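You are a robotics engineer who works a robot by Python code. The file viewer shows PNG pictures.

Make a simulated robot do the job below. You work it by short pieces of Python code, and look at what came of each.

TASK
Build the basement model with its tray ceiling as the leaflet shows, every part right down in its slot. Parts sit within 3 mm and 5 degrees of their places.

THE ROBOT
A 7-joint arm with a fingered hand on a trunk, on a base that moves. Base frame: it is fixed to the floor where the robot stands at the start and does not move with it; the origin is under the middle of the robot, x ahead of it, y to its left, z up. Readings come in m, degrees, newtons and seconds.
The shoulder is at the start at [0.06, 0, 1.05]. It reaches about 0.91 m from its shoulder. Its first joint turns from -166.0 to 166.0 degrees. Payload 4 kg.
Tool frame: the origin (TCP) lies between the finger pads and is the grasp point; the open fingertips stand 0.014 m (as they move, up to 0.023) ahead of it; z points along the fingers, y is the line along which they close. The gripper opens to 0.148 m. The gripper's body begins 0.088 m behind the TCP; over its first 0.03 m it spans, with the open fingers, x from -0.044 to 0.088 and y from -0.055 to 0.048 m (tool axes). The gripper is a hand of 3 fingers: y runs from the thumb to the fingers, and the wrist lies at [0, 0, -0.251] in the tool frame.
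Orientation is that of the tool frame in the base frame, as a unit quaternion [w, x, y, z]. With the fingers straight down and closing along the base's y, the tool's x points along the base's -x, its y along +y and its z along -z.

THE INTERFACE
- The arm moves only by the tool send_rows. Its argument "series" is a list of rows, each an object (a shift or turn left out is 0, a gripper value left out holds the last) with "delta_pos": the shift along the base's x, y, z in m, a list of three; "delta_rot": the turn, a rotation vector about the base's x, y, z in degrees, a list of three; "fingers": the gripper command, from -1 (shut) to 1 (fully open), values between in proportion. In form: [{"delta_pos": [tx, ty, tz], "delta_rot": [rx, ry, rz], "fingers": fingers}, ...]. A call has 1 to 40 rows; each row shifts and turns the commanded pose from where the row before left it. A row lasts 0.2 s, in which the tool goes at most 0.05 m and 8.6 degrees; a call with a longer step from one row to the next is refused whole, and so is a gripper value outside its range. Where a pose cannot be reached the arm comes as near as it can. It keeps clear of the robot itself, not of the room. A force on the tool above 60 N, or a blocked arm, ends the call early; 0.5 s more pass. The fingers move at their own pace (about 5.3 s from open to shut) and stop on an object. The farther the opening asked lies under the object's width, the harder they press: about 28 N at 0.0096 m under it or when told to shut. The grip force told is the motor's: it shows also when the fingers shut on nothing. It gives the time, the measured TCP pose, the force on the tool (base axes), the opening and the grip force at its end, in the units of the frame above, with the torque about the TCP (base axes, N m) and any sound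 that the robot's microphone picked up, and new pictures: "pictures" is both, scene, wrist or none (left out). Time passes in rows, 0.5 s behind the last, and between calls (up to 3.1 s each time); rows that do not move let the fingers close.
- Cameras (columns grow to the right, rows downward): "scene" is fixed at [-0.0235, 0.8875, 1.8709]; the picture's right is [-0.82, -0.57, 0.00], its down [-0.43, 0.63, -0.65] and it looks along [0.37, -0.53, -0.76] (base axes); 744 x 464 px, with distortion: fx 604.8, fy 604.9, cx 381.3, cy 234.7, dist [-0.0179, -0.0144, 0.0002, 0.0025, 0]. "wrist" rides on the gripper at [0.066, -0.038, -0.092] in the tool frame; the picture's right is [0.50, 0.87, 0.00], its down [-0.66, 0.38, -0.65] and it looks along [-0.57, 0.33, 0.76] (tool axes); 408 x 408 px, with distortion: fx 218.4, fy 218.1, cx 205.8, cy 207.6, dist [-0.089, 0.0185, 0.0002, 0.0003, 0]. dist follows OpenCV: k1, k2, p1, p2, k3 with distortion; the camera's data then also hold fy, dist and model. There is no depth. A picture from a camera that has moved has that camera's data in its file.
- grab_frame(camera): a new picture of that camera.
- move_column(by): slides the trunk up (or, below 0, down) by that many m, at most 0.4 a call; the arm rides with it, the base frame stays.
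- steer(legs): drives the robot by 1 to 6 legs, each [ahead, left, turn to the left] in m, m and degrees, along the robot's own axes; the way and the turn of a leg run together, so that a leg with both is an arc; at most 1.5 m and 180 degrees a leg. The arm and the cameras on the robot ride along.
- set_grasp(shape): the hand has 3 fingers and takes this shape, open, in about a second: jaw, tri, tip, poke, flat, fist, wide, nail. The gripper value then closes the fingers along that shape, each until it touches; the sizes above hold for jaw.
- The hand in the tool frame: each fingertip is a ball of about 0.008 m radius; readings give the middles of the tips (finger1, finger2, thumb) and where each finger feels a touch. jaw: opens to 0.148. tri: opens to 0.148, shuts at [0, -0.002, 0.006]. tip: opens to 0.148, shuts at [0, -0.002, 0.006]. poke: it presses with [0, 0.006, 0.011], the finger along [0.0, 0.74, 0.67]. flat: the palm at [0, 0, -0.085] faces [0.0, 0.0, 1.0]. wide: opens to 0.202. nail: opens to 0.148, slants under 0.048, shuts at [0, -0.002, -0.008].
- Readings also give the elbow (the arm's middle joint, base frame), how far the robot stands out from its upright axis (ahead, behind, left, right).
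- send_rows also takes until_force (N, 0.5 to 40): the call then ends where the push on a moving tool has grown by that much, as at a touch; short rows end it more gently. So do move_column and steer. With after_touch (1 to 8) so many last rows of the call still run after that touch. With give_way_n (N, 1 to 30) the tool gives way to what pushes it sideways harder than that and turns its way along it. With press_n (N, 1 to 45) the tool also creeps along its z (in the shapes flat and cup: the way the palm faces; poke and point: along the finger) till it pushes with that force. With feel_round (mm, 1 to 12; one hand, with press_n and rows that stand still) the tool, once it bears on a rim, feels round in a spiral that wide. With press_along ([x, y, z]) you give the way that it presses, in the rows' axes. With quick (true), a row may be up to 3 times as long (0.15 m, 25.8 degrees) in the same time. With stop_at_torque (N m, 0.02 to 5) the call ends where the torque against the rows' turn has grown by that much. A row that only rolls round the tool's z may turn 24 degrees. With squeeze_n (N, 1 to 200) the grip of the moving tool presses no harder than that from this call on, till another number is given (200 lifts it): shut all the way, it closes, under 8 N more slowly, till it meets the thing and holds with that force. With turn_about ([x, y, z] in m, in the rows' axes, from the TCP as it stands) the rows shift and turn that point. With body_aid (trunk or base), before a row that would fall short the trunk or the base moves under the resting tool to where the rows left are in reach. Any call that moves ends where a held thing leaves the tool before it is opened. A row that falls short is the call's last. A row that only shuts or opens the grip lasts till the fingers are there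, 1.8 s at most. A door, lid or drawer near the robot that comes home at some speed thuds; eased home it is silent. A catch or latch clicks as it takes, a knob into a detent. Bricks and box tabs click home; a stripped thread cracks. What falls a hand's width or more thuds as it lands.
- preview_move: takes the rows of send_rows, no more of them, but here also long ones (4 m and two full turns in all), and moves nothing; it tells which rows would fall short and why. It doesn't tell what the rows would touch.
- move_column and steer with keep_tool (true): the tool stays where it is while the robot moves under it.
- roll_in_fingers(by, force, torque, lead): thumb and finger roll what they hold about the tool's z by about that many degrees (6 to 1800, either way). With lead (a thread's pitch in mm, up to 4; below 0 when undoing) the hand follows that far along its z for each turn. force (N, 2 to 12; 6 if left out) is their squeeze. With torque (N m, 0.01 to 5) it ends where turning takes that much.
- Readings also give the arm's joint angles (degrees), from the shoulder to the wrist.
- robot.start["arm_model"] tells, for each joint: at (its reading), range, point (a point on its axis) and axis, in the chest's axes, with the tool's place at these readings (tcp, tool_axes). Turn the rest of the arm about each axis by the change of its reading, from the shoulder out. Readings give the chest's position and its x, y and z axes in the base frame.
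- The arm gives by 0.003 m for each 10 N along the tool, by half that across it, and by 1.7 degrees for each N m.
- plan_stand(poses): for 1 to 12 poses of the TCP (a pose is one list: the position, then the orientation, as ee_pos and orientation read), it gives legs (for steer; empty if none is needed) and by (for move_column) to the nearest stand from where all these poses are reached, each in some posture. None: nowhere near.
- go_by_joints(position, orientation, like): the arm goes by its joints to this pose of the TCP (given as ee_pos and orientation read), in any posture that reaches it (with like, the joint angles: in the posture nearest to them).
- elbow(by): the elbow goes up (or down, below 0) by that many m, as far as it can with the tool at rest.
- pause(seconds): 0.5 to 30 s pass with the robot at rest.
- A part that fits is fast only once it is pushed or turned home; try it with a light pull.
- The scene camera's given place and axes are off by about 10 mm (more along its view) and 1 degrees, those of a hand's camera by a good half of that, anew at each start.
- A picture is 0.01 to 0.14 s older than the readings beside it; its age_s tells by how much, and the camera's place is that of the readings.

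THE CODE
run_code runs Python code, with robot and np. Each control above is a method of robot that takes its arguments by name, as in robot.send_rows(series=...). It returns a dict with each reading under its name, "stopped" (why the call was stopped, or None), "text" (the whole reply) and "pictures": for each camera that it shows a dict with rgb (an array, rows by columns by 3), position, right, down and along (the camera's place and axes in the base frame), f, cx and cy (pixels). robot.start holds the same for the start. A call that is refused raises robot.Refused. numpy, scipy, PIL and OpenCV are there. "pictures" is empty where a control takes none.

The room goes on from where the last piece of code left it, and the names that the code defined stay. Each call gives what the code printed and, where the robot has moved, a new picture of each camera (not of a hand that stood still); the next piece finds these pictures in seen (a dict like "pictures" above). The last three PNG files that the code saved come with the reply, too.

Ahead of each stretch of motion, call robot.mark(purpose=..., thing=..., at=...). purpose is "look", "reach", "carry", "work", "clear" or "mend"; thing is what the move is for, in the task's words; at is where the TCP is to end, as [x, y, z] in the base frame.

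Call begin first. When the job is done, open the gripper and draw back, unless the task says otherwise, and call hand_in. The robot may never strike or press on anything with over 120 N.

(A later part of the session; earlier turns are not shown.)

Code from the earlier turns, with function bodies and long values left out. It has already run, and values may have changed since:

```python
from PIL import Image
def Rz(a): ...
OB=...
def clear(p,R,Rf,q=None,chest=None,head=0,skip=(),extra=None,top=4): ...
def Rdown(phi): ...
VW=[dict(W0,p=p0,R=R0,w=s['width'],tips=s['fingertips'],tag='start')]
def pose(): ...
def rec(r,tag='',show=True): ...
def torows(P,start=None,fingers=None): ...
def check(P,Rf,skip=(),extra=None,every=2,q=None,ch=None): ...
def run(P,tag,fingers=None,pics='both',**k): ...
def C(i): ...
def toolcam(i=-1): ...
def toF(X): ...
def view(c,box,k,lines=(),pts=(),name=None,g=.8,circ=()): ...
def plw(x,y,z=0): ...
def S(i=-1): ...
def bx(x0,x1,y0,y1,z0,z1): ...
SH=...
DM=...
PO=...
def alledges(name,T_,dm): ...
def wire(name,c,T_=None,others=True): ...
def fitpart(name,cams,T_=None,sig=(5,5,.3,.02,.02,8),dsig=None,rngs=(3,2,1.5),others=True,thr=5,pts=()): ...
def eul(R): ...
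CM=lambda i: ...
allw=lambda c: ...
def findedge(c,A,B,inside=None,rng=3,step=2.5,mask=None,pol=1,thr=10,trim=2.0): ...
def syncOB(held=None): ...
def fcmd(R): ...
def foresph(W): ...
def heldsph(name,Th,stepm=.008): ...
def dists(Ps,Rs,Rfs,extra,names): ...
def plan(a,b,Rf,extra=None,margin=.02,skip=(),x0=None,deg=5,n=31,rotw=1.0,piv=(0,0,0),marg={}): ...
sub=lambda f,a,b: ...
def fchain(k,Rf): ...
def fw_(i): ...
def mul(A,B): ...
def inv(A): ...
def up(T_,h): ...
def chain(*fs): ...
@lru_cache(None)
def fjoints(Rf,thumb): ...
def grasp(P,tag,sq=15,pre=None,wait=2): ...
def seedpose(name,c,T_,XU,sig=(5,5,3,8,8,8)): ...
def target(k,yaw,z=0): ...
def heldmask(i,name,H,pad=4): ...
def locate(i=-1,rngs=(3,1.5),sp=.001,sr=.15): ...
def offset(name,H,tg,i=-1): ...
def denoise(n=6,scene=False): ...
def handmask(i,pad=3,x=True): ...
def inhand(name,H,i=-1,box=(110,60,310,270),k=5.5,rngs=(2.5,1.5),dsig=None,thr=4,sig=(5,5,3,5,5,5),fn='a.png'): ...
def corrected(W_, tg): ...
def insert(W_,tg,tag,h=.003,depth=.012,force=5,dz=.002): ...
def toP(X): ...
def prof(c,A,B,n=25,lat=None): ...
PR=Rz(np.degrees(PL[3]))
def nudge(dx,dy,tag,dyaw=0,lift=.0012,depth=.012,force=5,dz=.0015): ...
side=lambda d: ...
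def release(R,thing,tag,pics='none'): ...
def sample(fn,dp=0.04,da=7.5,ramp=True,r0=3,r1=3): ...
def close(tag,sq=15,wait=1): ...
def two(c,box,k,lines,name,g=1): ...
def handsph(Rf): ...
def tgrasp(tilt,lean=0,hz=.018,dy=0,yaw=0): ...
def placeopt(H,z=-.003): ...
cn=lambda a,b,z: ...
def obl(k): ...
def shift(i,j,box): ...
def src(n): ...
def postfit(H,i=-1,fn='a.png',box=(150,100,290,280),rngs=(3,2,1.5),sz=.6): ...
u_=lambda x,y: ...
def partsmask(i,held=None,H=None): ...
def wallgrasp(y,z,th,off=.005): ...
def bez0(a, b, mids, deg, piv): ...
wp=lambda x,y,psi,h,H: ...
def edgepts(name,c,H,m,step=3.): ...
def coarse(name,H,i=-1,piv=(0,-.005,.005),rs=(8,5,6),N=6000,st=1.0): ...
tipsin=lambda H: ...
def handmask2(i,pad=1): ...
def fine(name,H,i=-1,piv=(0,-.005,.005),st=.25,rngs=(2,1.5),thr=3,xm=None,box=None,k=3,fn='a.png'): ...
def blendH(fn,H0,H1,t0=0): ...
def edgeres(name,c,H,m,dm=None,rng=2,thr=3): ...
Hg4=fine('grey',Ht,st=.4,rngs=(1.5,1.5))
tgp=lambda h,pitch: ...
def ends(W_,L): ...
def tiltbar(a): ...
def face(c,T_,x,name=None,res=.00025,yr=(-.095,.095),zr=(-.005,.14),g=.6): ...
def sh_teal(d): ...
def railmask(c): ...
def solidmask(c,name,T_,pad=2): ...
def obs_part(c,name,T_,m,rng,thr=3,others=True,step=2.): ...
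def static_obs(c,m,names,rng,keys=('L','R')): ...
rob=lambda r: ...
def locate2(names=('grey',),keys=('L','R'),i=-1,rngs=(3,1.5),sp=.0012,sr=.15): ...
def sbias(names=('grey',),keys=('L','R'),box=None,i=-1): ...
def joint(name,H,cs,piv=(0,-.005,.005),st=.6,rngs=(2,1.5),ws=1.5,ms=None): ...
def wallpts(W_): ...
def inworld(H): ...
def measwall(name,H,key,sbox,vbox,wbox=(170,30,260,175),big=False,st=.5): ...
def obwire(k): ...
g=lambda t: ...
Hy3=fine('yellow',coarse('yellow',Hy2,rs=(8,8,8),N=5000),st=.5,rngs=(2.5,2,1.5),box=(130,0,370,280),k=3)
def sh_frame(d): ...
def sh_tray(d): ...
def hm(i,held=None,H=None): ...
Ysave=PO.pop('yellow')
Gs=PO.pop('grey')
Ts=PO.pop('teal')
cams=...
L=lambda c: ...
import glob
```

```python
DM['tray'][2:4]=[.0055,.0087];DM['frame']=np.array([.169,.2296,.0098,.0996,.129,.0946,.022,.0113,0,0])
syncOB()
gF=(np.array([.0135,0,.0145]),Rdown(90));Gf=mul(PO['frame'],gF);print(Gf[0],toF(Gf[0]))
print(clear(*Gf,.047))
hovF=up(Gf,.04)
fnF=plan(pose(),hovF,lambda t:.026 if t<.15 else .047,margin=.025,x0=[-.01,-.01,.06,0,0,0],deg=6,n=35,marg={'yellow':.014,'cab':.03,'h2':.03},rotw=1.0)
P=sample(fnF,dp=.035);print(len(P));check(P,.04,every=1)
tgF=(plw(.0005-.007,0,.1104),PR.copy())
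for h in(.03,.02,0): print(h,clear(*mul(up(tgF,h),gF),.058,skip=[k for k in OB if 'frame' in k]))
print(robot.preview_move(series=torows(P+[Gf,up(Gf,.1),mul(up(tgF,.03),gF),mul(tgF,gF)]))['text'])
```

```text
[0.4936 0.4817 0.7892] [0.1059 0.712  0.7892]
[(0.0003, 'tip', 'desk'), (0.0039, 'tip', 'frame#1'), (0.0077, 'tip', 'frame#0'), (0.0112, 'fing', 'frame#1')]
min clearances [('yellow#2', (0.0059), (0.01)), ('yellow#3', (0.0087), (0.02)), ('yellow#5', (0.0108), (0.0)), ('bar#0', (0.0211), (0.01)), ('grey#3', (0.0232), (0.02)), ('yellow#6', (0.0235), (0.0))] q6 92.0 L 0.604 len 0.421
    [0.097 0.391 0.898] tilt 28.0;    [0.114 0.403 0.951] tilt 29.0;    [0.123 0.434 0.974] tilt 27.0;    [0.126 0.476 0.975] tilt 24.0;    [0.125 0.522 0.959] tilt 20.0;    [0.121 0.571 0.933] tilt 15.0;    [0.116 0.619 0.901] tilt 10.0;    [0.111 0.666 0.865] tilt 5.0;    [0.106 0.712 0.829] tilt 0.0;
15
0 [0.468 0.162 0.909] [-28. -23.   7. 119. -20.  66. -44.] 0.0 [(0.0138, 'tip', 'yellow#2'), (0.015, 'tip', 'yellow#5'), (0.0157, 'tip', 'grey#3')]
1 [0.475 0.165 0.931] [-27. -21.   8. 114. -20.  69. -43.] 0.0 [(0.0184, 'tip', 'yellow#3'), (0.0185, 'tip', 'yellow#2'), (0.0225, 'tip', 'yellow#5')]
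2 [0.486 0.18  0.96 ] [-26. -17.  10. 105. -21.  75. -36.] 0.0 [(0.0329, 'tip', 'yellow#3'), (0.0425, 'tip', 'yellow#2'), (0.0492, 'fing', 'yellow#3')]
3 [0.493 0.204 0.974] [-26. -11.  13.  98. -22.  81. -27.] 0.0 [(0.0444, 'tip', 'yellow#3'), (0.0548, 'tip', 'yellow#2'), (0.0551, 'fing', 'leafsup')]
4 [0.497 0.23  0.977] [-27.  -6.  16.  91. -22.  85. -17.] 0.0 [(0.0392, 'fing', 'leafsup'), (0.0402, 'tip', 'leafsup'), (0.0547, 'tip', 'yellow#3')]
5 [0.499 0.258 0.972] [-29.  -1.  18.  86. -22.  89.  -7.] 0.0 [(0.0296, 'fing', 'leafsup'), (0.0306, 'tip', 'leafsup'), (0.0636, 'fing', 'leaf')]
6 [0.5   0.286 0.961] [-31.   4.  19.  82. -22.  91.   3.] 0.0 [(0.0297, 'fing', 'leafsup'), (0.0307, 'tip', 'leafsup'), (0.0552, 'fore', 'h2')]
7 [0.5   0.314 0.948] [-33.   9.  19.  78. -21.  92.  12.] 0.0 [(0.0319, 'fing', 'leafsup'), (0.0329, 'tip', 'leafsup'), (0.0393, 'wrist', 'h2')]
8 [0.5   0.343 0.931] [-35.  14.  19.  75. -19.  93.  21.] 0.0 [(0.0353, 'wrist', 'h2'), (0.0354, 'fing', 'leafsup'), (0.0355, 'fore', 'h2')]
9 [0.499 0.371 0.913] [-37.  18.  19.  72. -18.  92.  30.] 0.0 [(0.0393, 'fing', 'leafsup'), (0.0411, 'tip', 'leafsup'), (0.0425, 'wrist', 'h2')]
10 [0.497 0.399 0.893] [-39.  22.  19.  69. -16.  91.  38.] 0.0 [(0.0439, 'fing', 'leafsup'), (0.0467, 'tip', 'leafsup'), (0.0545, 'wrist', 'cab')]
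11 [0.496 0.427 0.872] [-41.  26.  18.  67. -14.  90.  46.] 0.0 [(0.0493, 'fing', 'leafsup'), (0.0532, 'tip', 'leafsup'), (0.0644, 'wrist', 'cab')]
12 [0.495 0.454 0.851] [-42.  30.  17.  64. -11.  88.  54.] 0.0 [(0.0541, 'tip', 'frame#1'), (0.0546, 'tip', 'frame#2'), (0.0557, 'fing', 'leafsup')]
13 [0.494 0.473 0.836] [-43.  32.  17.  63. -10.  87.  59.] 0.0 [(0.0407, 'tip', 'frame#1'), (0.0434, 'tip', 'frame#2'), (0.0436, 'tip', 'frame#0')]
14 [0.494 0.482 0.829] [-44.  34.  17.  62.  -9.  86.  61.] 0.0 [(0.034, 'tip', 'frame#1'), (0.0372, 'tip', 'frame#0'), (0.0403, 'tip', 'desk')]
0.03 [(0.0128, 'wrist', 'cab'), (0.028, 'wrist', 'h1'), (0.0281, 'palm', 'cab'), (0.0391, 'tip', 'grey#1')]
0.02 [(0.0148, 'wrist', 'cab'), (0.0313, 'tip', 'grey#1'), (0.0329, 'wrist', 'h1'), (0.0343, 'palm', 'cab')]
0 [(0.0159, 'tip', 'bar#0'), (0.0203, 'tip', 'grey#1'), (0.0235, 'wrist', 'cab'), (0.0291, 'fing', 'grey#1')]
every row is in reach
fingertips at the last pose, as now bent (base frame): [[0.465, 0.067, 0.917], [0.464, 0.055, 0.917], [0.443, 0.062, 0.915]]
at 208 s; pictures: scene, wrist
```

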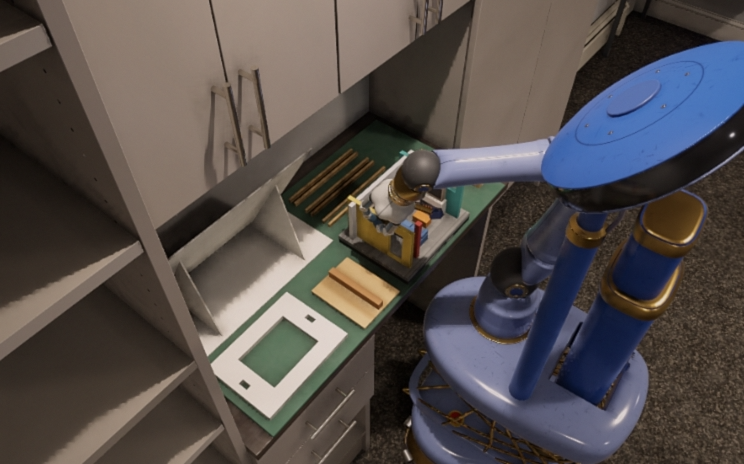

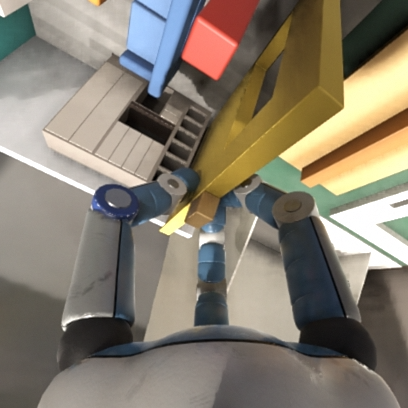

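```python
r=release(.027,'door wall','release yellow')
robot.mark(purpose='reach',thing='ceiling frame',at=Gf[0].tolist())
d0=pose()[0]-fnF(0)[0]
P=sample(lambda t:(sub(fnF,0,.3)(t)[0]+d0,sub(fnF,0,.3)(t)[1]),dp=.028,r1=2);rows=torows(P);rows[2]['fingers']=float(fcmd(.047))
r=rec(robot.send_rows(series=rows,pictures='both'),'off yellow')
denoise(5,True);locate2(('grey','teal','plate'),keys=());c=C(-1)
Ty,_=fitpart('yellow',[(c,handmask2(-1))],sig=(1,.7,3,2,1,.4),rngs=(4,2.5,1.5),thr=3);wallpts(Ty)
two(c,(0,0,408,260),2,wire('grey',c)+wire('yellow',c,Ty)+wire('teal',c),'a.png',g=.8)
view(c,(0,0,408,260),3.6,name='b.png',g=.9)
```

```text
| release yellow W76 S74 time: 209.0; ee_pos: [0.4636, 0.1639, 0.8971]; orientation: [0.236, 0.04, 0.97, -0.045]; ft_force: [-0.6, 0.6, 0.5]; mean force: [-0.25, 0.02, 0.09]; ft_torque: [-0.04, 0.01, 0.01]; width: 0.0376; grip_force: 0.1; fingertips: [[0.0219, 0.0132, 0.0055], [-0.0221, 0.013, 0.0051], [0.0007, -0.0268, 0.0064]]; joint angles: [-28.2, -23.4, 6.8, 121.4, -19.6, 64.0, -44.5]; joints allow a turn about the tool's z of: [50.0, -170.0]
| off yellow W77 S75 time: 210.6; ee_pos: [0.4954, 0.2201, 0.9763]; orientation: [0.219, 0.224, 0.948, -0.049]; ft_force: [0.2, -0.8, -0.3]; ft_torque: [0.01, -0.03, -0.01]; width: 0.0777; grip_force: 0.0; fingertips: [[0.0391, 0.0231, 0.0064], [-0.0402, 0.0225, 0.0061], [0.0003, -0.0465, 0.0069]]; joint angles: [-24.7, -7.9, 16.6, 93.8, -21.6, 83.6, -21.5]; joints allow a turn about the tool's z of: [200.0, -150.0]
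locate2 77 311 0.26 [-0.48 -2.84  1.14] [ 0.17 -0.    0.19] sd [0.46 0.16 0.24]
yellow d [-1.37 -0.08  6.17 -1.11 -0.97  0.67] sd [0.52 0.35 0.43 0.14 0.17 0.1 ] n [(128, np.float64(0.18))] dims 
slot bottom/ceiling, front bottom (plate mm) [[66.52, 95.53, -0.92], [65.45, 96.6, 57.66], [-87.29, 93.72, -3.69]] rot [-1.05 -1.04  0.67]
at 211 s; pictures: scene, wrist, a.png, b.png
```

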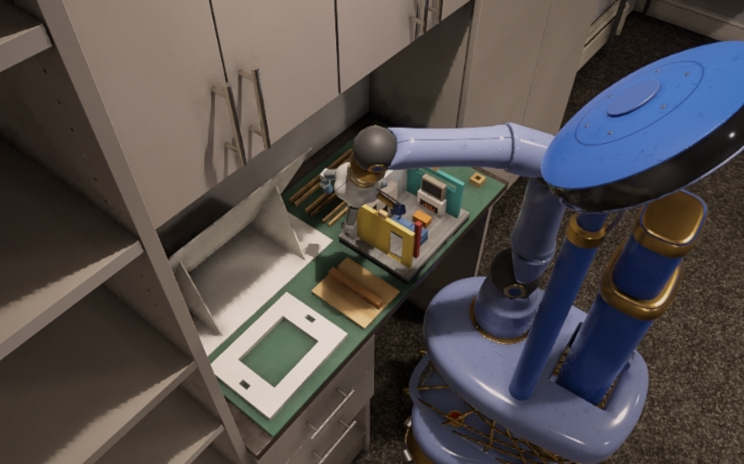

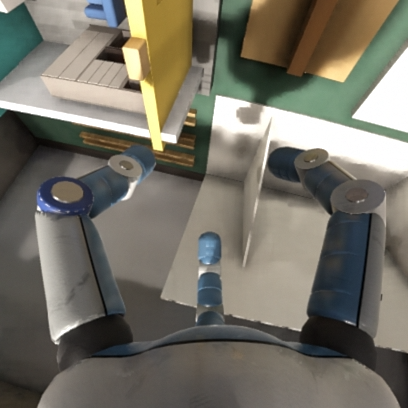

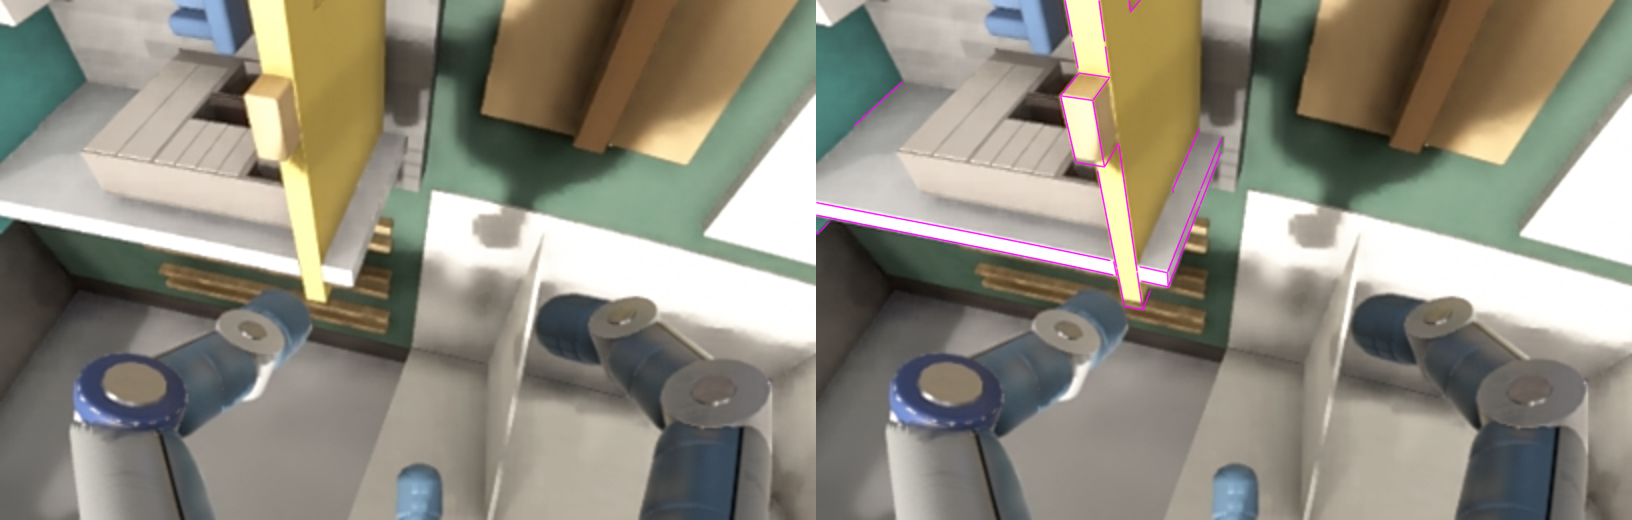

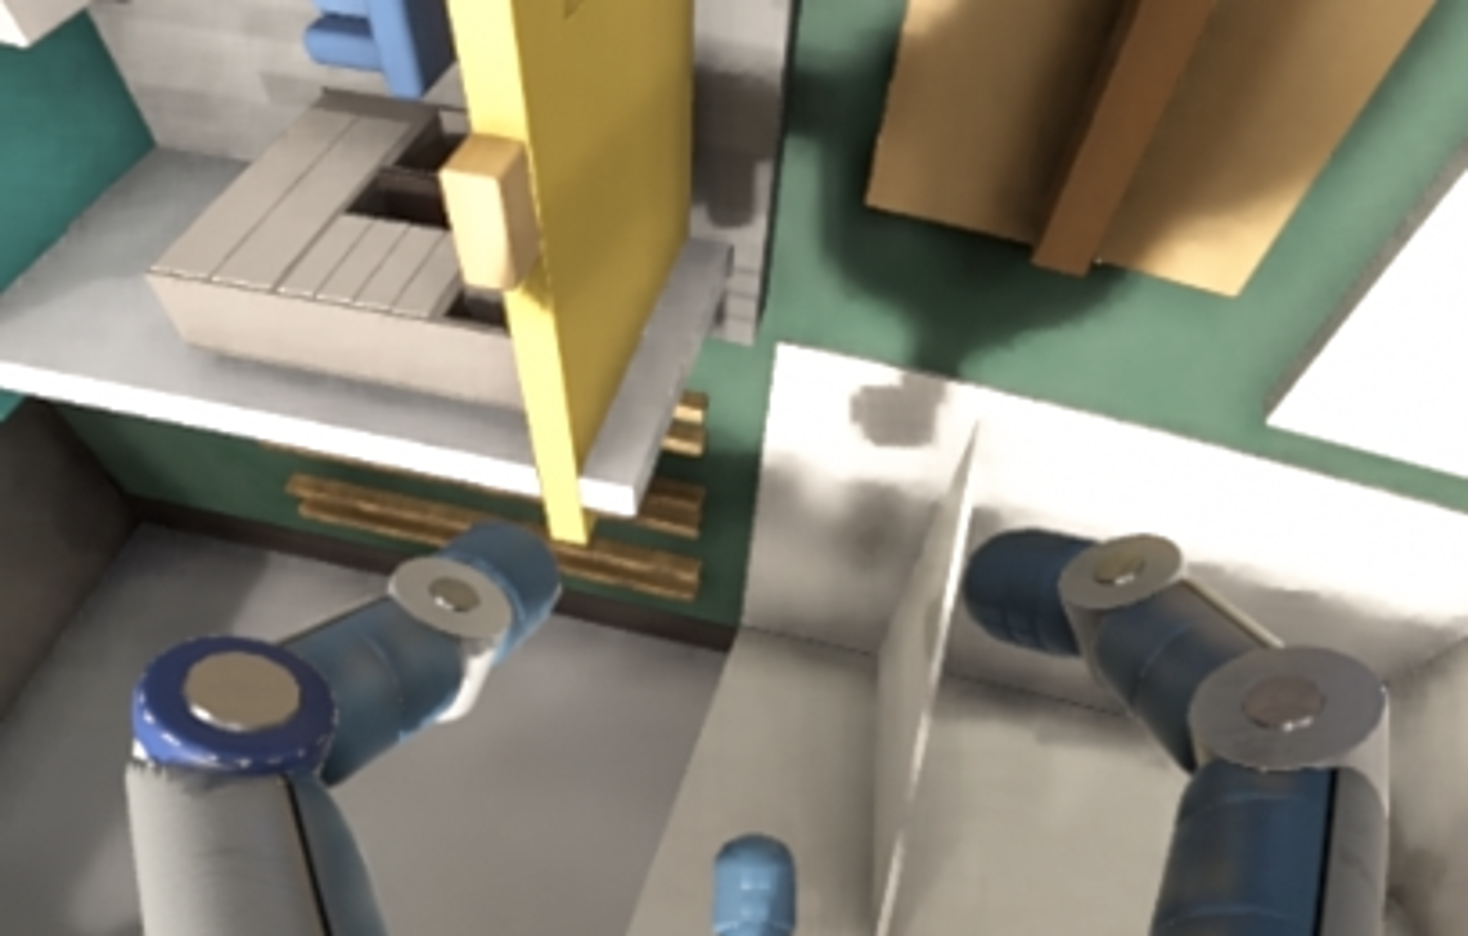

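```python
f_=sub(fnF,.3,1);d0=pose()[0]-f_(0)[0]
P=sample(lambda t:(f_(t)[0]+d0*(1-t)+[0,0,-.012*t**3],f_(t)[1]),dp=.035,r0=2,r1=4);check(P,.047,every=3)
r=run(P,'over frame')
denoise(5,True);c=C(-1)
Tf,df=fitpart('frame',[(c,handmask2(-1,2))],sig=(3,3,3,.3,.3,1),dsig=[.5,.5,1.5,.5,.5,.05,1,1,.3,.3],rngs=(5,3,1.5),thr=4)
H=mul(inv((c['pt'],c['Rt'])),Tf);tipsin(H)
view(c,(0,0,408,408),3,wire('frame',c,Tf),name='a.png',g=1.2)
cs=sbias();
for k in('yellow','teal'):
    Tk,_=fitpart(k,[(cs,None)],sig=(.5,.4,3,.3,.5,.2),rngs=(2,1.5),thr=3);wallpts(Tk)
two(cs,(330,140,480,290),5,wire('grey',cs)+wire('yellow',cs)+wire('teal',cs),'c.png',g=.8)
```

```text
0 [0.497 0.233 0.976] [-25.  -5.  18.  91. -22.  85. -17.] 0.0 [(0.0349, 'fing', 'leafsup'), (0.0359, 'tip', 'leafsup'), (0.0513, 'tip', 'yellow#3')]
3 [0.5   0.313 0.948] [-31.   9.  21.  79. -21.  92.  12.] 0.0 [(0.0273, 'fing', 'leafsup'), (0.0283, 'tip', 'leafsup'), (0.0406, 'wrist', 'h2')]
6 [0.498 0.393 0.894] [-38.  21.  21.  71. -17.  91.  37.] 0.0 [(0.0405, 'fing', 'leafsup'), (0.0415, 'tip', 'leafsup'), (0.0554, 'wrist', 'h2')]
9 [0.495 0.463 0.834] [-42.  31.  19.  65. -12.  86.  57.] 0.0 [(0.0374, 'tip', 'frame#1'), (0.038, 'tip', 'frame#2'), (0.0385, 'tip', 'frame#0')]
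11 [0.494 0.482 0.817] [-43.  34.  18.  64. -10.  84.  62.] 0.0 [(0.0216, 'tip', 'frame#1'), (0.0233, 'tip', 'frame#0'), (0.0278, 'tip', 'frame#2')]
| over frame W78 S76 time: 213.5; ee_pos: [0.493, 0.4824, 0.8161]; orientation: [0.001, 0.722, 0.692, 0.0]; ft_force: [-0.4, 0.5, -0.4]; ft_torque: [0.0, 0.0, 0.02]; width: 0.0778; grip_force: 0.1; fingertips: [[0.0399, 0.0244, 0.0062], [-0.0403, 0.0234, 0.0057], [0.0003, -0.0465, 0.0069]]; joint angles: [-41.7, 33.7, 20.3, 64.4, -11.3, 83.6, 62.5]; joints allow a turn about the tool's z of: [120.0, -260.0]
frame d [-0.18  2.42 -0.91 -0.27 -0.12  0.03] sd [0.08 0.04 0.12 0.04 0.1  0.02] n [(569, np.float64(0.12))] dims [169.5 229.   10.8  99.5 129.3  94.6  21.6  11.7   0.1  -0. ]
tips in part [[38.5, 37.7, 36.1], [37.7, -42.5, 36.2], [-32.3, -2.1, 35.3]]
scene bias px [ 0.82 -0.4 ] 56 0.13
yellow d [ 1.22  0.51 -3.23 -0.29  0.49 -0.24] sd [0.34 0.37 0.99 0.27 0.25 0.17] n [(71, np.float64(0.22))] dims 
slot bottom/ceiling, front bottom (plate mm) [[69.08, 95.19, -12.08], [69.57, 95.52, 46.51], [-84.76, 95.85, -10.81]] rot [-0.32  0.48 -0.24]
teal d [ 0.64  0.22 -2.66 -0.37  0.07 -0.24] sd [0.41 0.39 0.71 0.27 0.22 0.17] n [(84, np.float64(0.16))] dims 
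slot bottom/ceiling, front bottom (plate mm) [[68.03, -94.58, -10.92], [68.08, -94.2, 47.68], [-85.82, -94.49, -10.78]] rot [-0.37  0.05 -0.04]
at 213 s; pictures: scene, wrist, a.png, c.png
```

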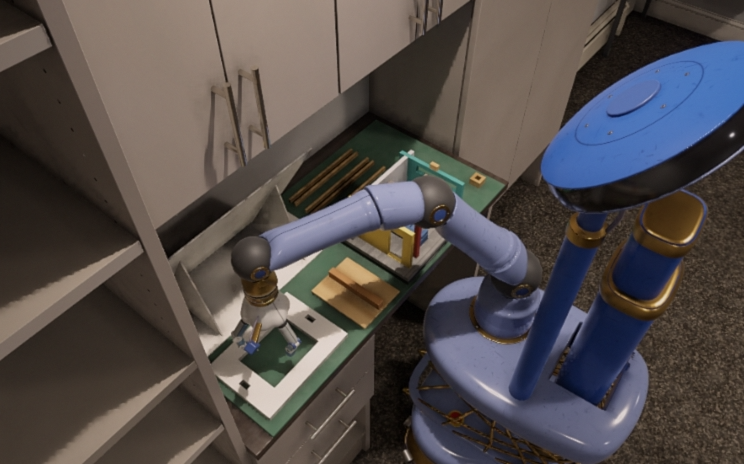

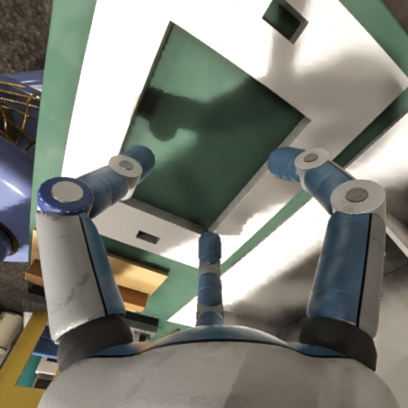

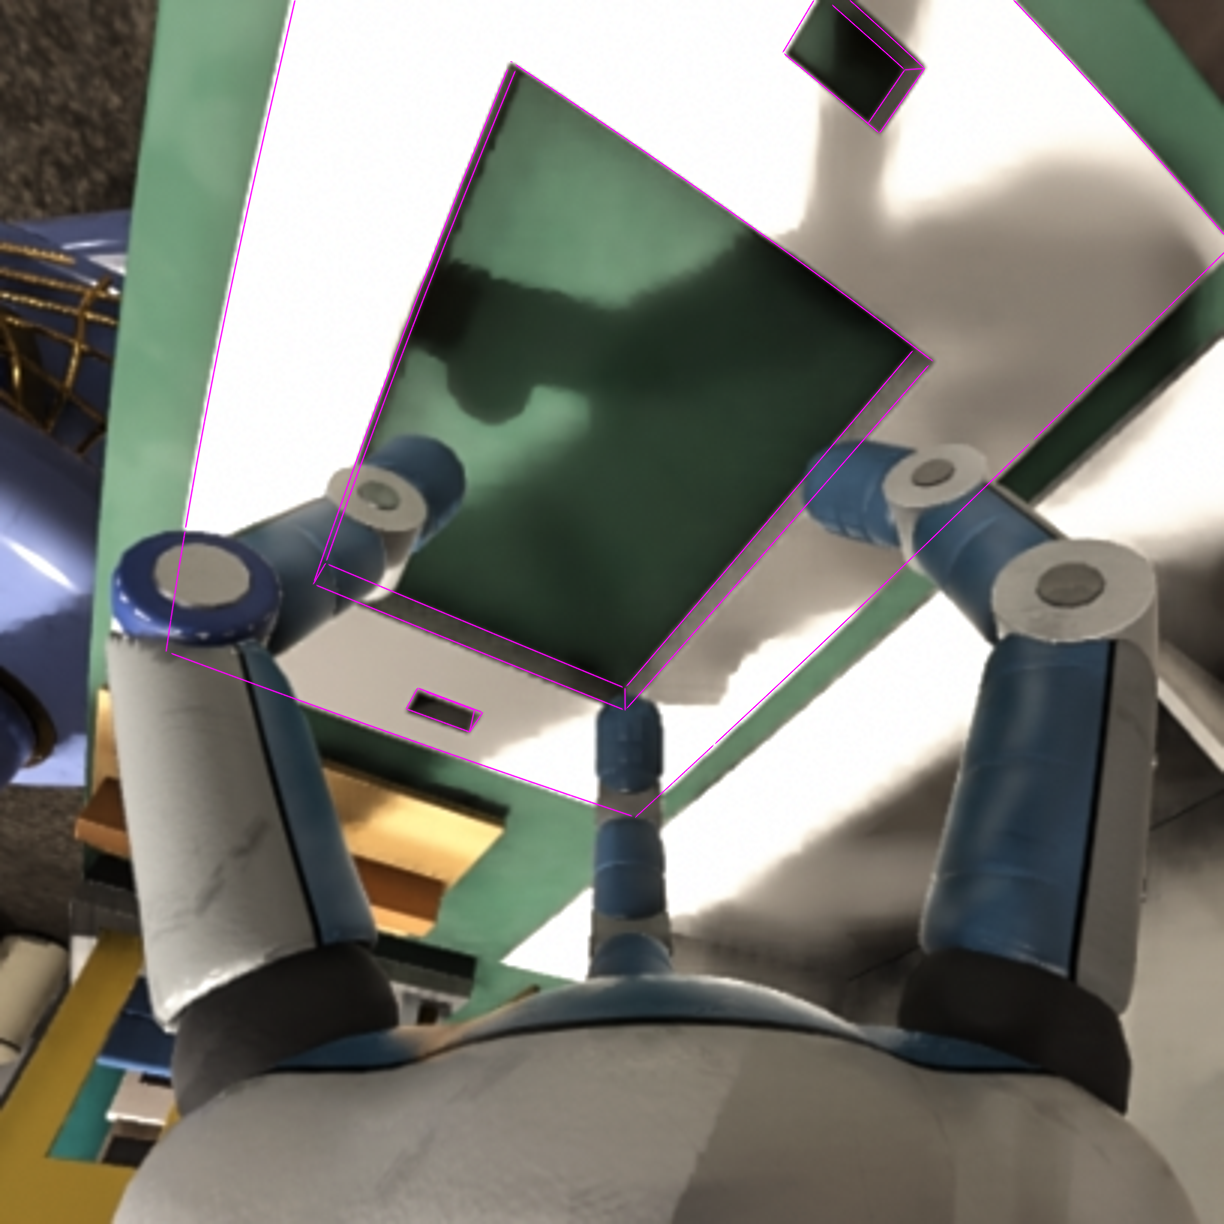

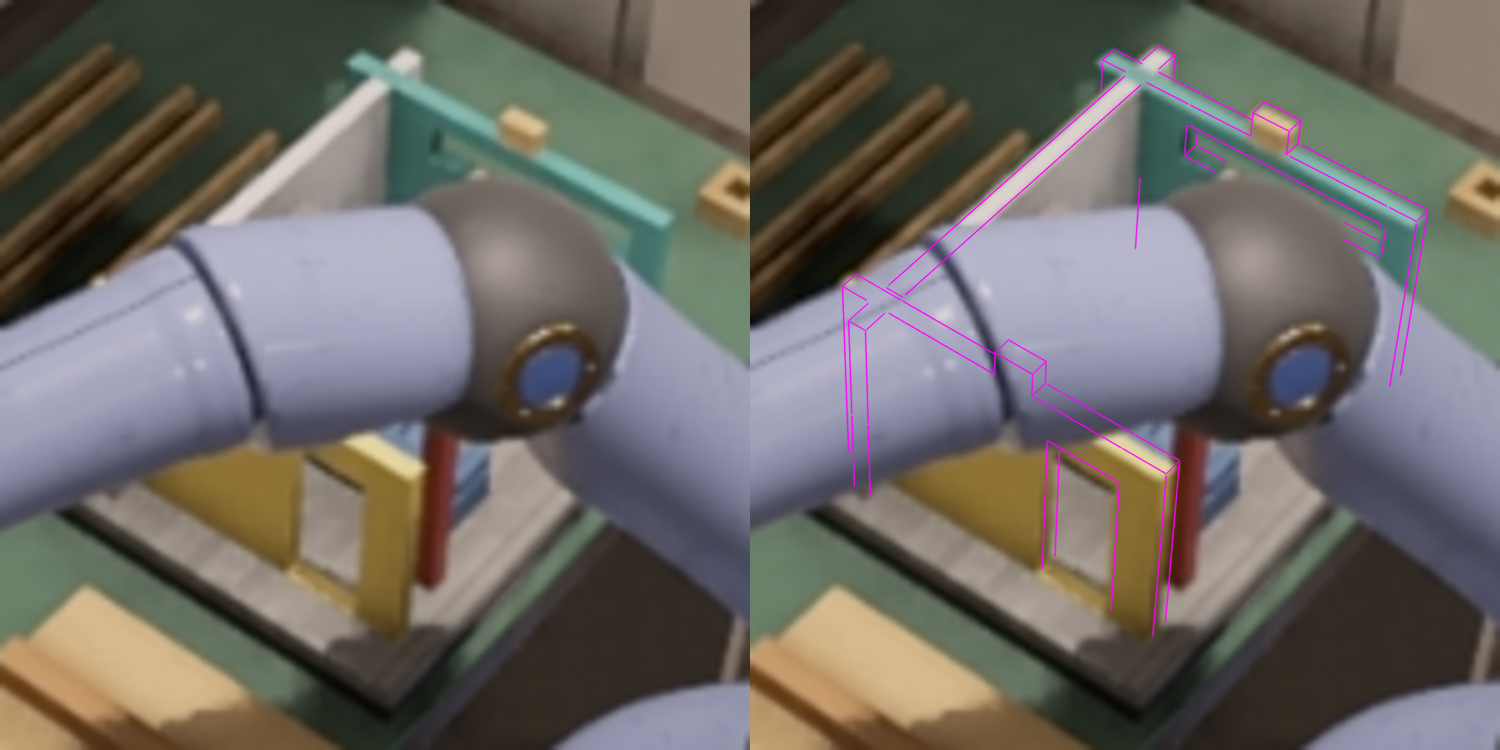

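```python
DM['frame']=np.array([.1694,.2291,.0106,.0995,.1293,.0946,.0218,.0115,0,0]);PO['frame']=Tf
d=Tf[1]@[-.0005,.0022,0];d[2]=0
rows=[{'delta_pos':(d/2+[0,0,-.004]).tolist()},{'delta_pos':(d/2+[0,0,-.005]).tolist()}]+[{'delta_pos':[0,0,-z]} for z in(.005,.005,.004,.002,.001,.001,.001,.001,.001)]
r=rec(robot.send_rows(series=rows,pictures='both',until_force=3),'into window')
denoise(4);c=C(-1)
Tf2,_=fitpart('frame',[(c,handmask2(-1,2))],sig=(3,3,3,.3,.3,1),rngs=(5,3,1.5),thr=4)
Hf=mul(inv((c['pt'],c['Rt'])),Tf2);tipsin(Hf)
view(c,(0,0,408,408),3,wire('frame',c,Tf2),name='a.png',g=1.2)
```

```text
| into window W79 S77 time: 215.9; ee_pos: [0.4932, 0.4837, 0.7881]; orientation: [0.0, 0.722, 0.692, 0.001]; ft_force: [-0.1, -0.5, 0.2]; ft_torque: [0.05, 0.0, 0.03]; width: 0.0778; grip_force: 0.0; fingertips: [[0.0399, 0.0244, 0.0062], [-0.0403, 0.0234, 0.0057], [0.0003, -0.0465, 0.0069]]; joint angles: [-41.7, 34.3, 20.1, 68.3, -11.4, 79.0, 63.0]; joints allow a turn about the tool's z of: [120.0, -260.0]
frame d [ 0.56  0.03 -0.24  0.01 -0.01 -0.06] sd [0.02 0.01 0.02 0.02 0.03 0.02] n [(619, np.float64(0.15))] dims 
tips in part [[37.9, 40.6, 8.4], [37.3, -39.6, 8.4], [-32.8, 0.7, 7.5]]
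at 216 s; pictures: scene, wrist, a.png
```

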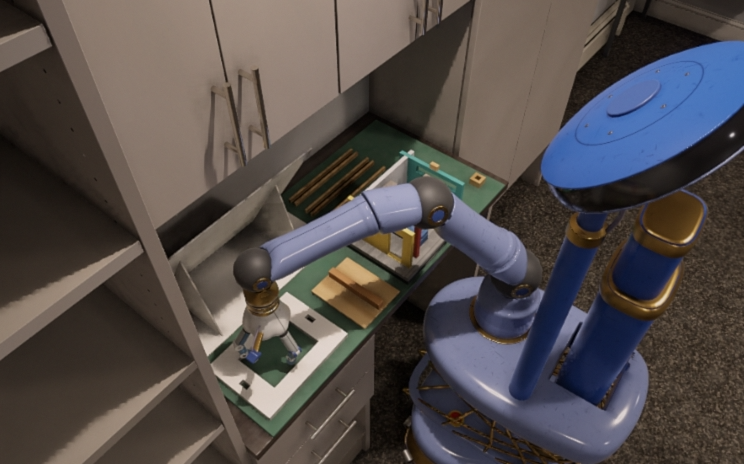

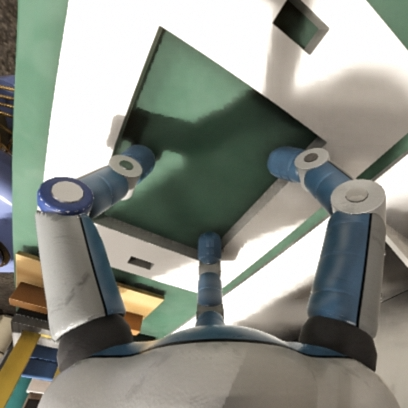

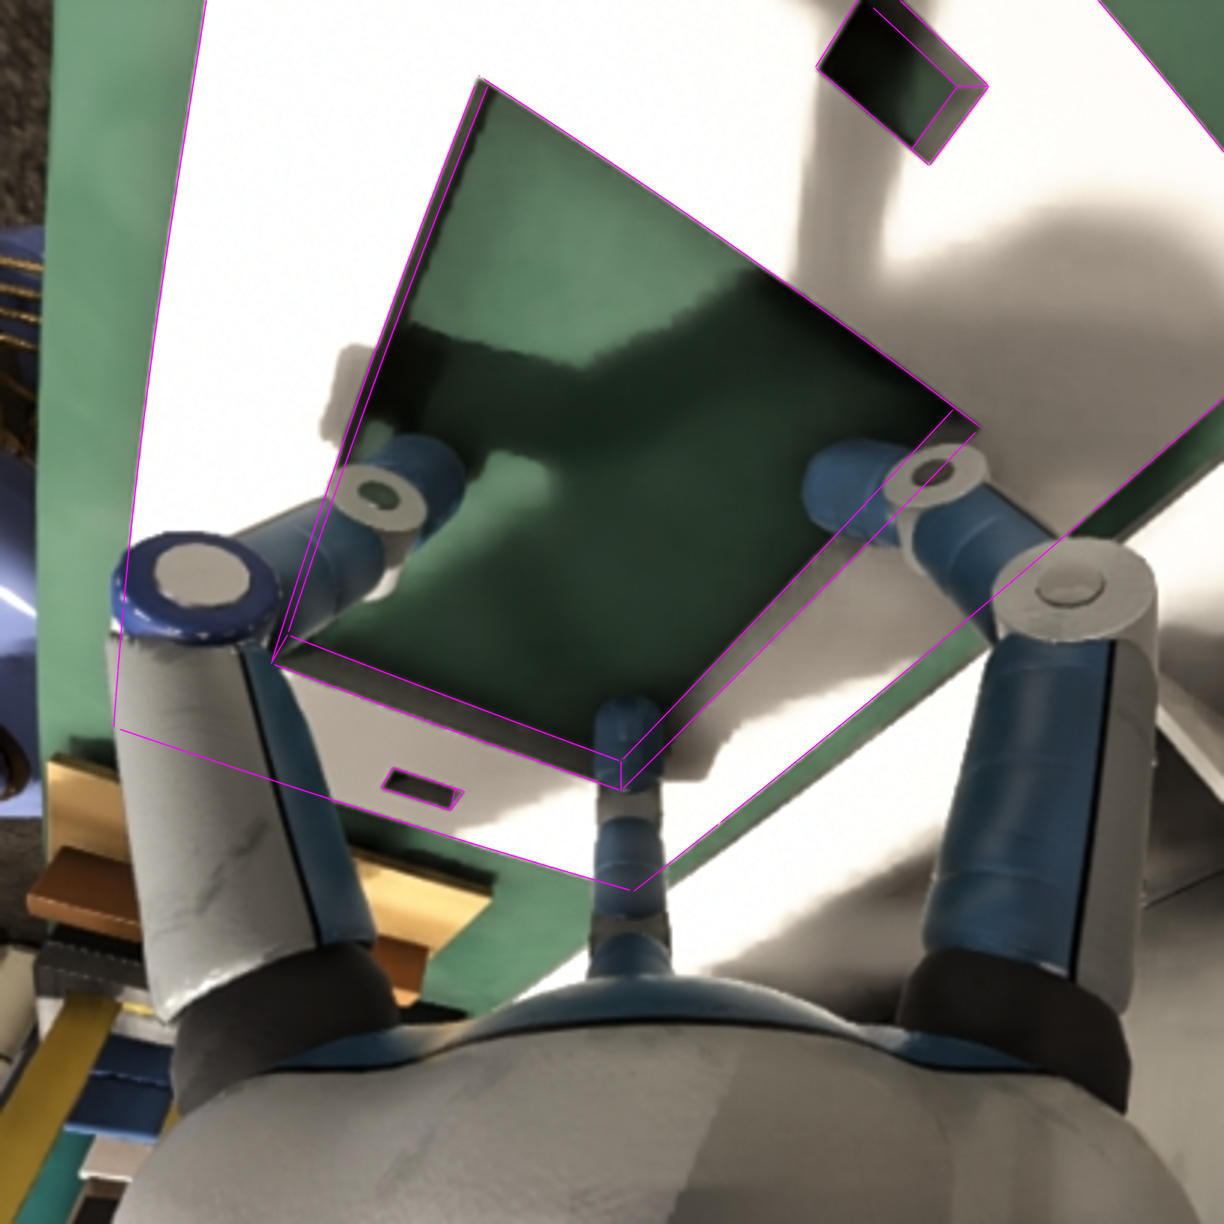

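```python
r=rec(robot.send_rows(series=[{'delta_pos':[0,0,-.0005]}]*4,pictures='wrist',until_force=3),'feel mat')
denoise(2);c=C(-1)
Hf=fine('frame',Hf,piv=(0,0,.005),st=2,rngs=(4,2,1.5));tipsin(Hf)
```

```text
| feel mat W80 S77 time: 216.9; ee_pos: [0.4951, 0.4837, 0.7862]; orientation: [0.001, 0.722, 0.692, 0.001]; ft_force: [0.1, -0.4, 2.5]; ft_torque: [-0.07, -0.02, -0.01]; width: 0.0778; grip_force: 0.0; fingertips: [[0.0399, 0.0244, 0.0062], [-0.0403, 0.0234, 0.0057], [0.0003, -0.0465, 0.0069]]; touch: [-, [-0.0422, 0.0227, 0.0149], -]; joint angles: [-41.6, 34.4, 20.0, 68.6, -11.5, 78.8, 63.0]; joints allow a turn about the tool's z of: [120.0, -260.0]
fine frame [ 0.09  0.06  0.02  0.6  -0.74 -2.14] sd [0.05 0.03 0.03 0.02 0.04 0.03] 787 1.73 [ 0.     -0.0145  0.0122] [179.7   -0.04  90.28]
tips in part [[38.7, 40.0, 6.3], [38.0, -40.2, 6.3], [-32.1, 0.1, 5.3]]
at 217 s; pictures: scene, wrist
```

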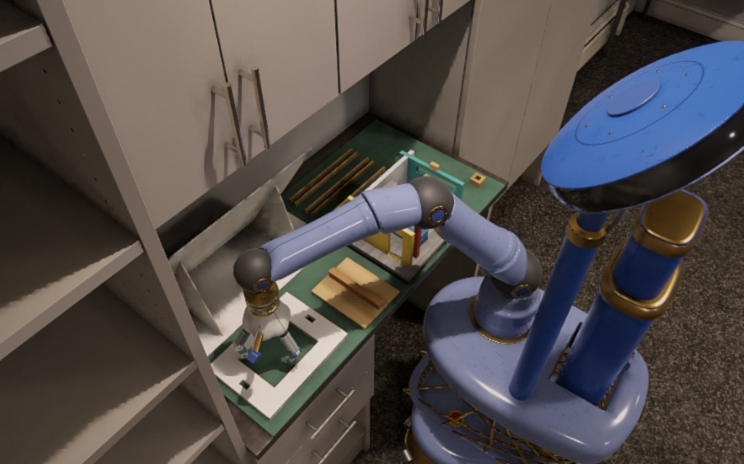

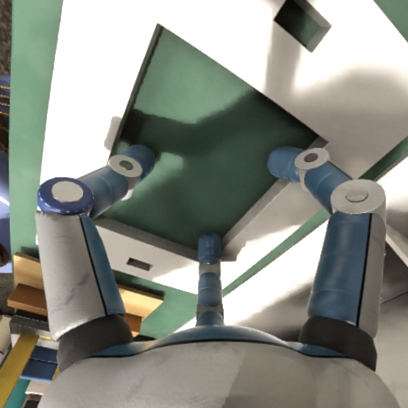

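```python
r=rec(robot.send_rows(series=[{'delta_pos':[-.0005,0,.0005]},{'fingers':float(fcmd(.0585))},{}],pictures='both'),'spread in frame')
denoise(4);c=C(-1)
Hf,df=fitpart('frame',[(toolcam(-1),handmask2(-1,2))],Hf,sig=(3,3,3,1,1,1),dsig=[.5,.5,1.5,.5,.5,.05,1,1,.3,.3],rngs=(5,3,2,1.5),thr=4,others=False);tipsin(Hf)
view(toolcam(-1),(0,0,408,408),3,wire('frame',toolcam(-1),Hf,False),name='a.png',g=1.2)
```

```text
| spread in frame W81 S78 time: 218.6; ee_pos: [0.4927, 0.4831, 0.7868]; orientation: [0.001, 0.723, 0.691, 0.0]; ft_force: [-0.1, 1.1, 0.7]; mean force: [-0.82, 0.43, 1.69]; ft_torque: [-0.05, 0.0, -0.08]; width: 0.1004; grip_force: 0.0; fingertips: [[0.0504, 0.0283, 0.0063], [-0.0528, 0.0278, 0.0058], [-0.0003, -0.055, 0.0063]]; touch: [[0.0518, 0.0356, 0.0026], [-0.0542, 0.0368, 0.0026], [-0.0001, -0.0646, 0.0027]]; joint angles: [-41.6, 34.3, 20.0, 68.7, -11.4, 78.8, 63.1]; joints allow a turn about the tool's z of: [120.0, -260.0]
frame d [ 0.43  0.78  0.77 -0.13  0.02 -0.26] sd [0.04 0.08 0.09 0.08 0.03 0.02] n [(619, np.float64(0.1))] dims [169.5 229.   11.   99.4 129.4  94.6  21.8  11.7   0.2  -0. ]
tips in part [[42.0, 49.9, 6.9], [41.5, -53.3, 6.9], [-41.3, -0.8, 6.8]]
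at 219 s; pictures: scene, wrist, a.png
```

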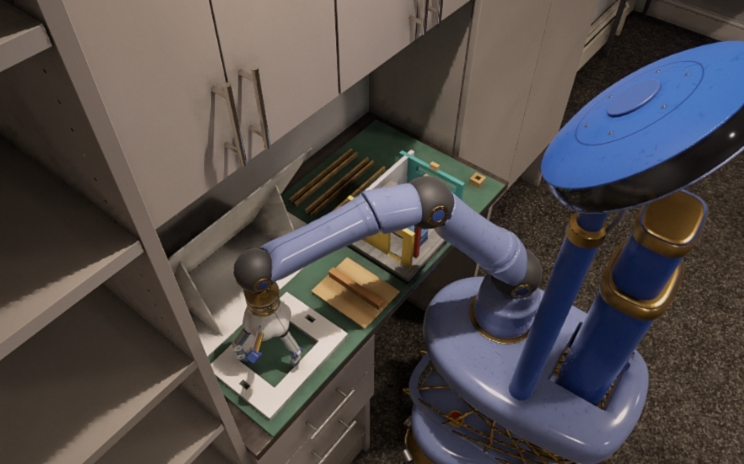

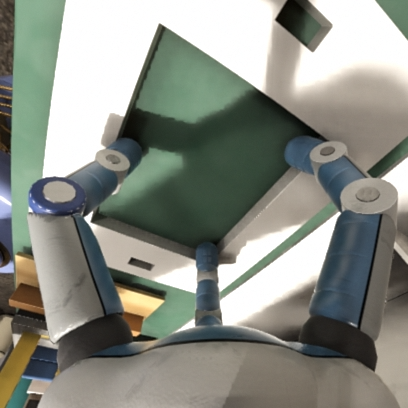

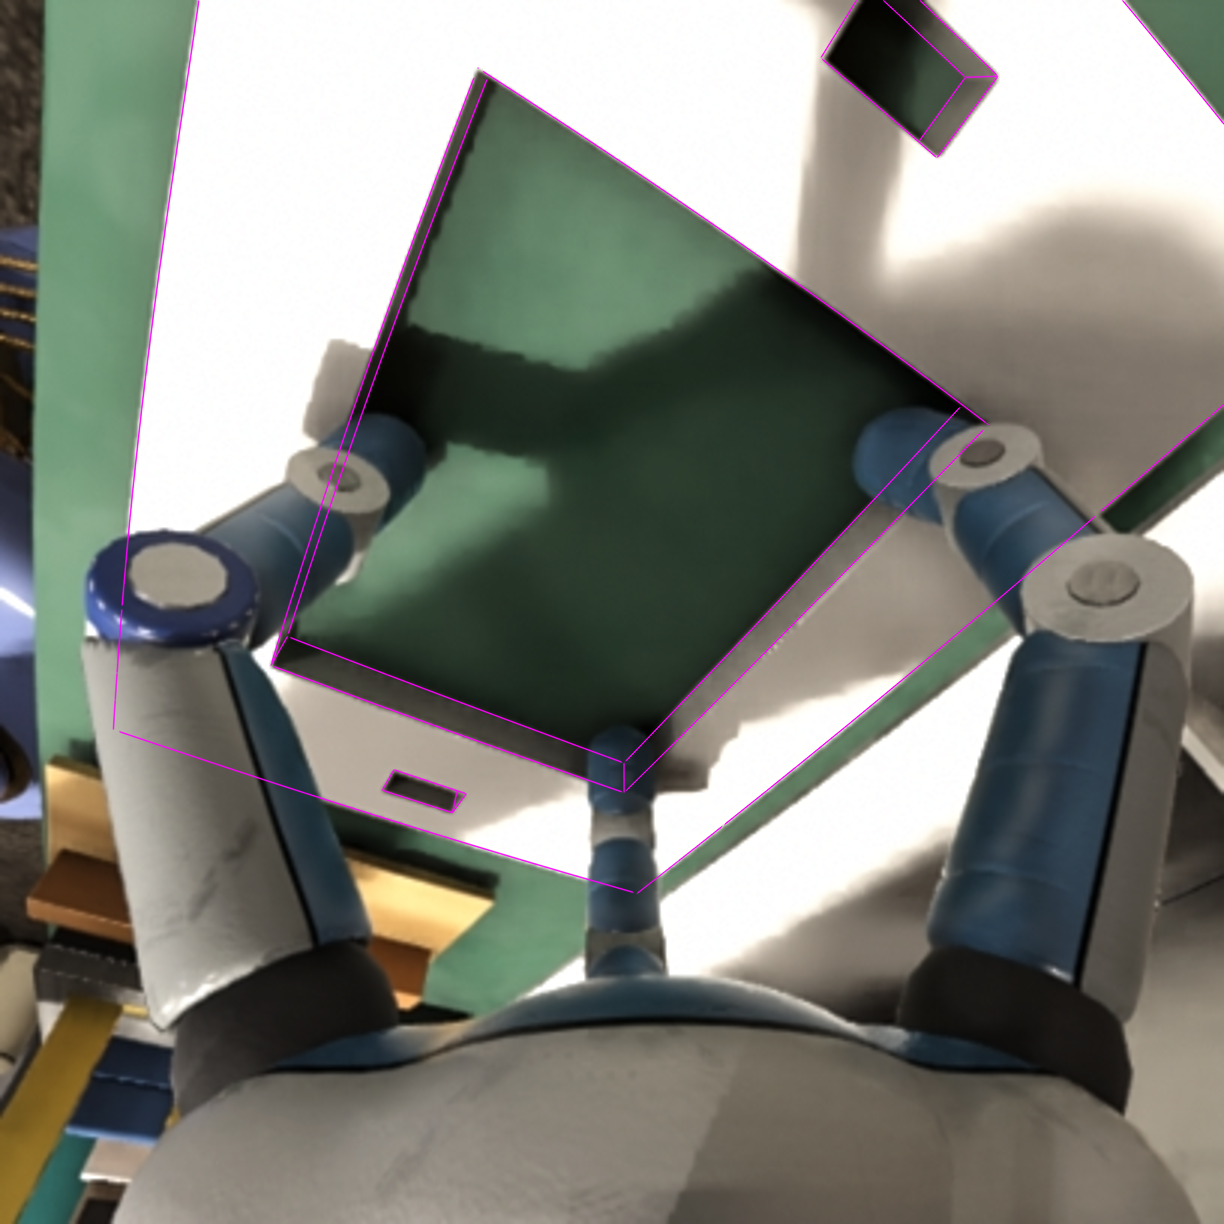

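```python
DM['frame']=df;DM['frame'][8:]=0;Hf0=Hf
syncOB('frame')
robot.mark(purpose='carry',thing='ceiling frame',at=mul(tgF,inv(Hf))[0].tolist())
r=rec(robot.send_rows(series=[{'fingers':float(fcmd(.0605))}]+[{'delta_pos':[0,0,z]} for z in(.002,.003,.004,.003)],pictures='both'),'lift frame')
denoise(4)
def ffit(H,rngs=(3,2,1.5),sig=(2,2,2,2,2,2),xm=None):
    m=handmask2(-1,2)
    if xm is not None:m=m|xm
    H,_=fitpart('frame',[(toolcam(-1),m)],H,sig=sig,rngs=rngs,thr=4,others=False);print(H[0],eul(H[1]));tipsin(H);return H
Hf=ffit(Hf,(5,3,2,1.5))
view(toolcam(-1),(0,0,408,408),3,wire('frame',toolcam(-1),Hf,False),name='a.png',g=1.2)
view(S(-1),(195,240,425,430),5,name='b.png',g=1)
```

```text
| lift frame W82 S79 time: 220.7; ee_pos: [0.4938, 0.4825, 0.7961]; orientation: [0.0, 0.721, 0.692, 0.002]; ft_force: [0.5, 1.0, -1.7]; ft_torque: [0.01, -0.03, 0.0]; width: 0.1032; grip_force: 0.0; fingertips: [[0.0524, 0.0268, 0.0053], [-0.0503, 0.0271, 0.0059], [-0.0001, -0.0566, 0.0056]]; touch: [[0.0537, 0.0349, 0.0046], [-0.0527, 0.0363, 0.0038], [0.0001, -0.0638, 0.0042]]; joint angles: [-41.6, 33.9, 20.0, 67.3, -11.3, 80.3, 62.7]; joints allow a turn about the tool's z of: [120.0, -260.0]
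frame d [ 0.86 -0.93  0.35  0.18  0.01 -0.93] sd [0.01 0.02 0.02 0.03 0.02 0.02] n [(599, np.float64(0.12))] dims 
[ 0.0013 -0.0146  0.0133] [179.73  -0.08  89.09]
tips in part [[42.2, 50.4, 8.3], [40.9, -52.3, 7.3], [-42.0, -0.8, 7.7]]
at 221 s; pictures: scene, wrist, a.png, b.png
```

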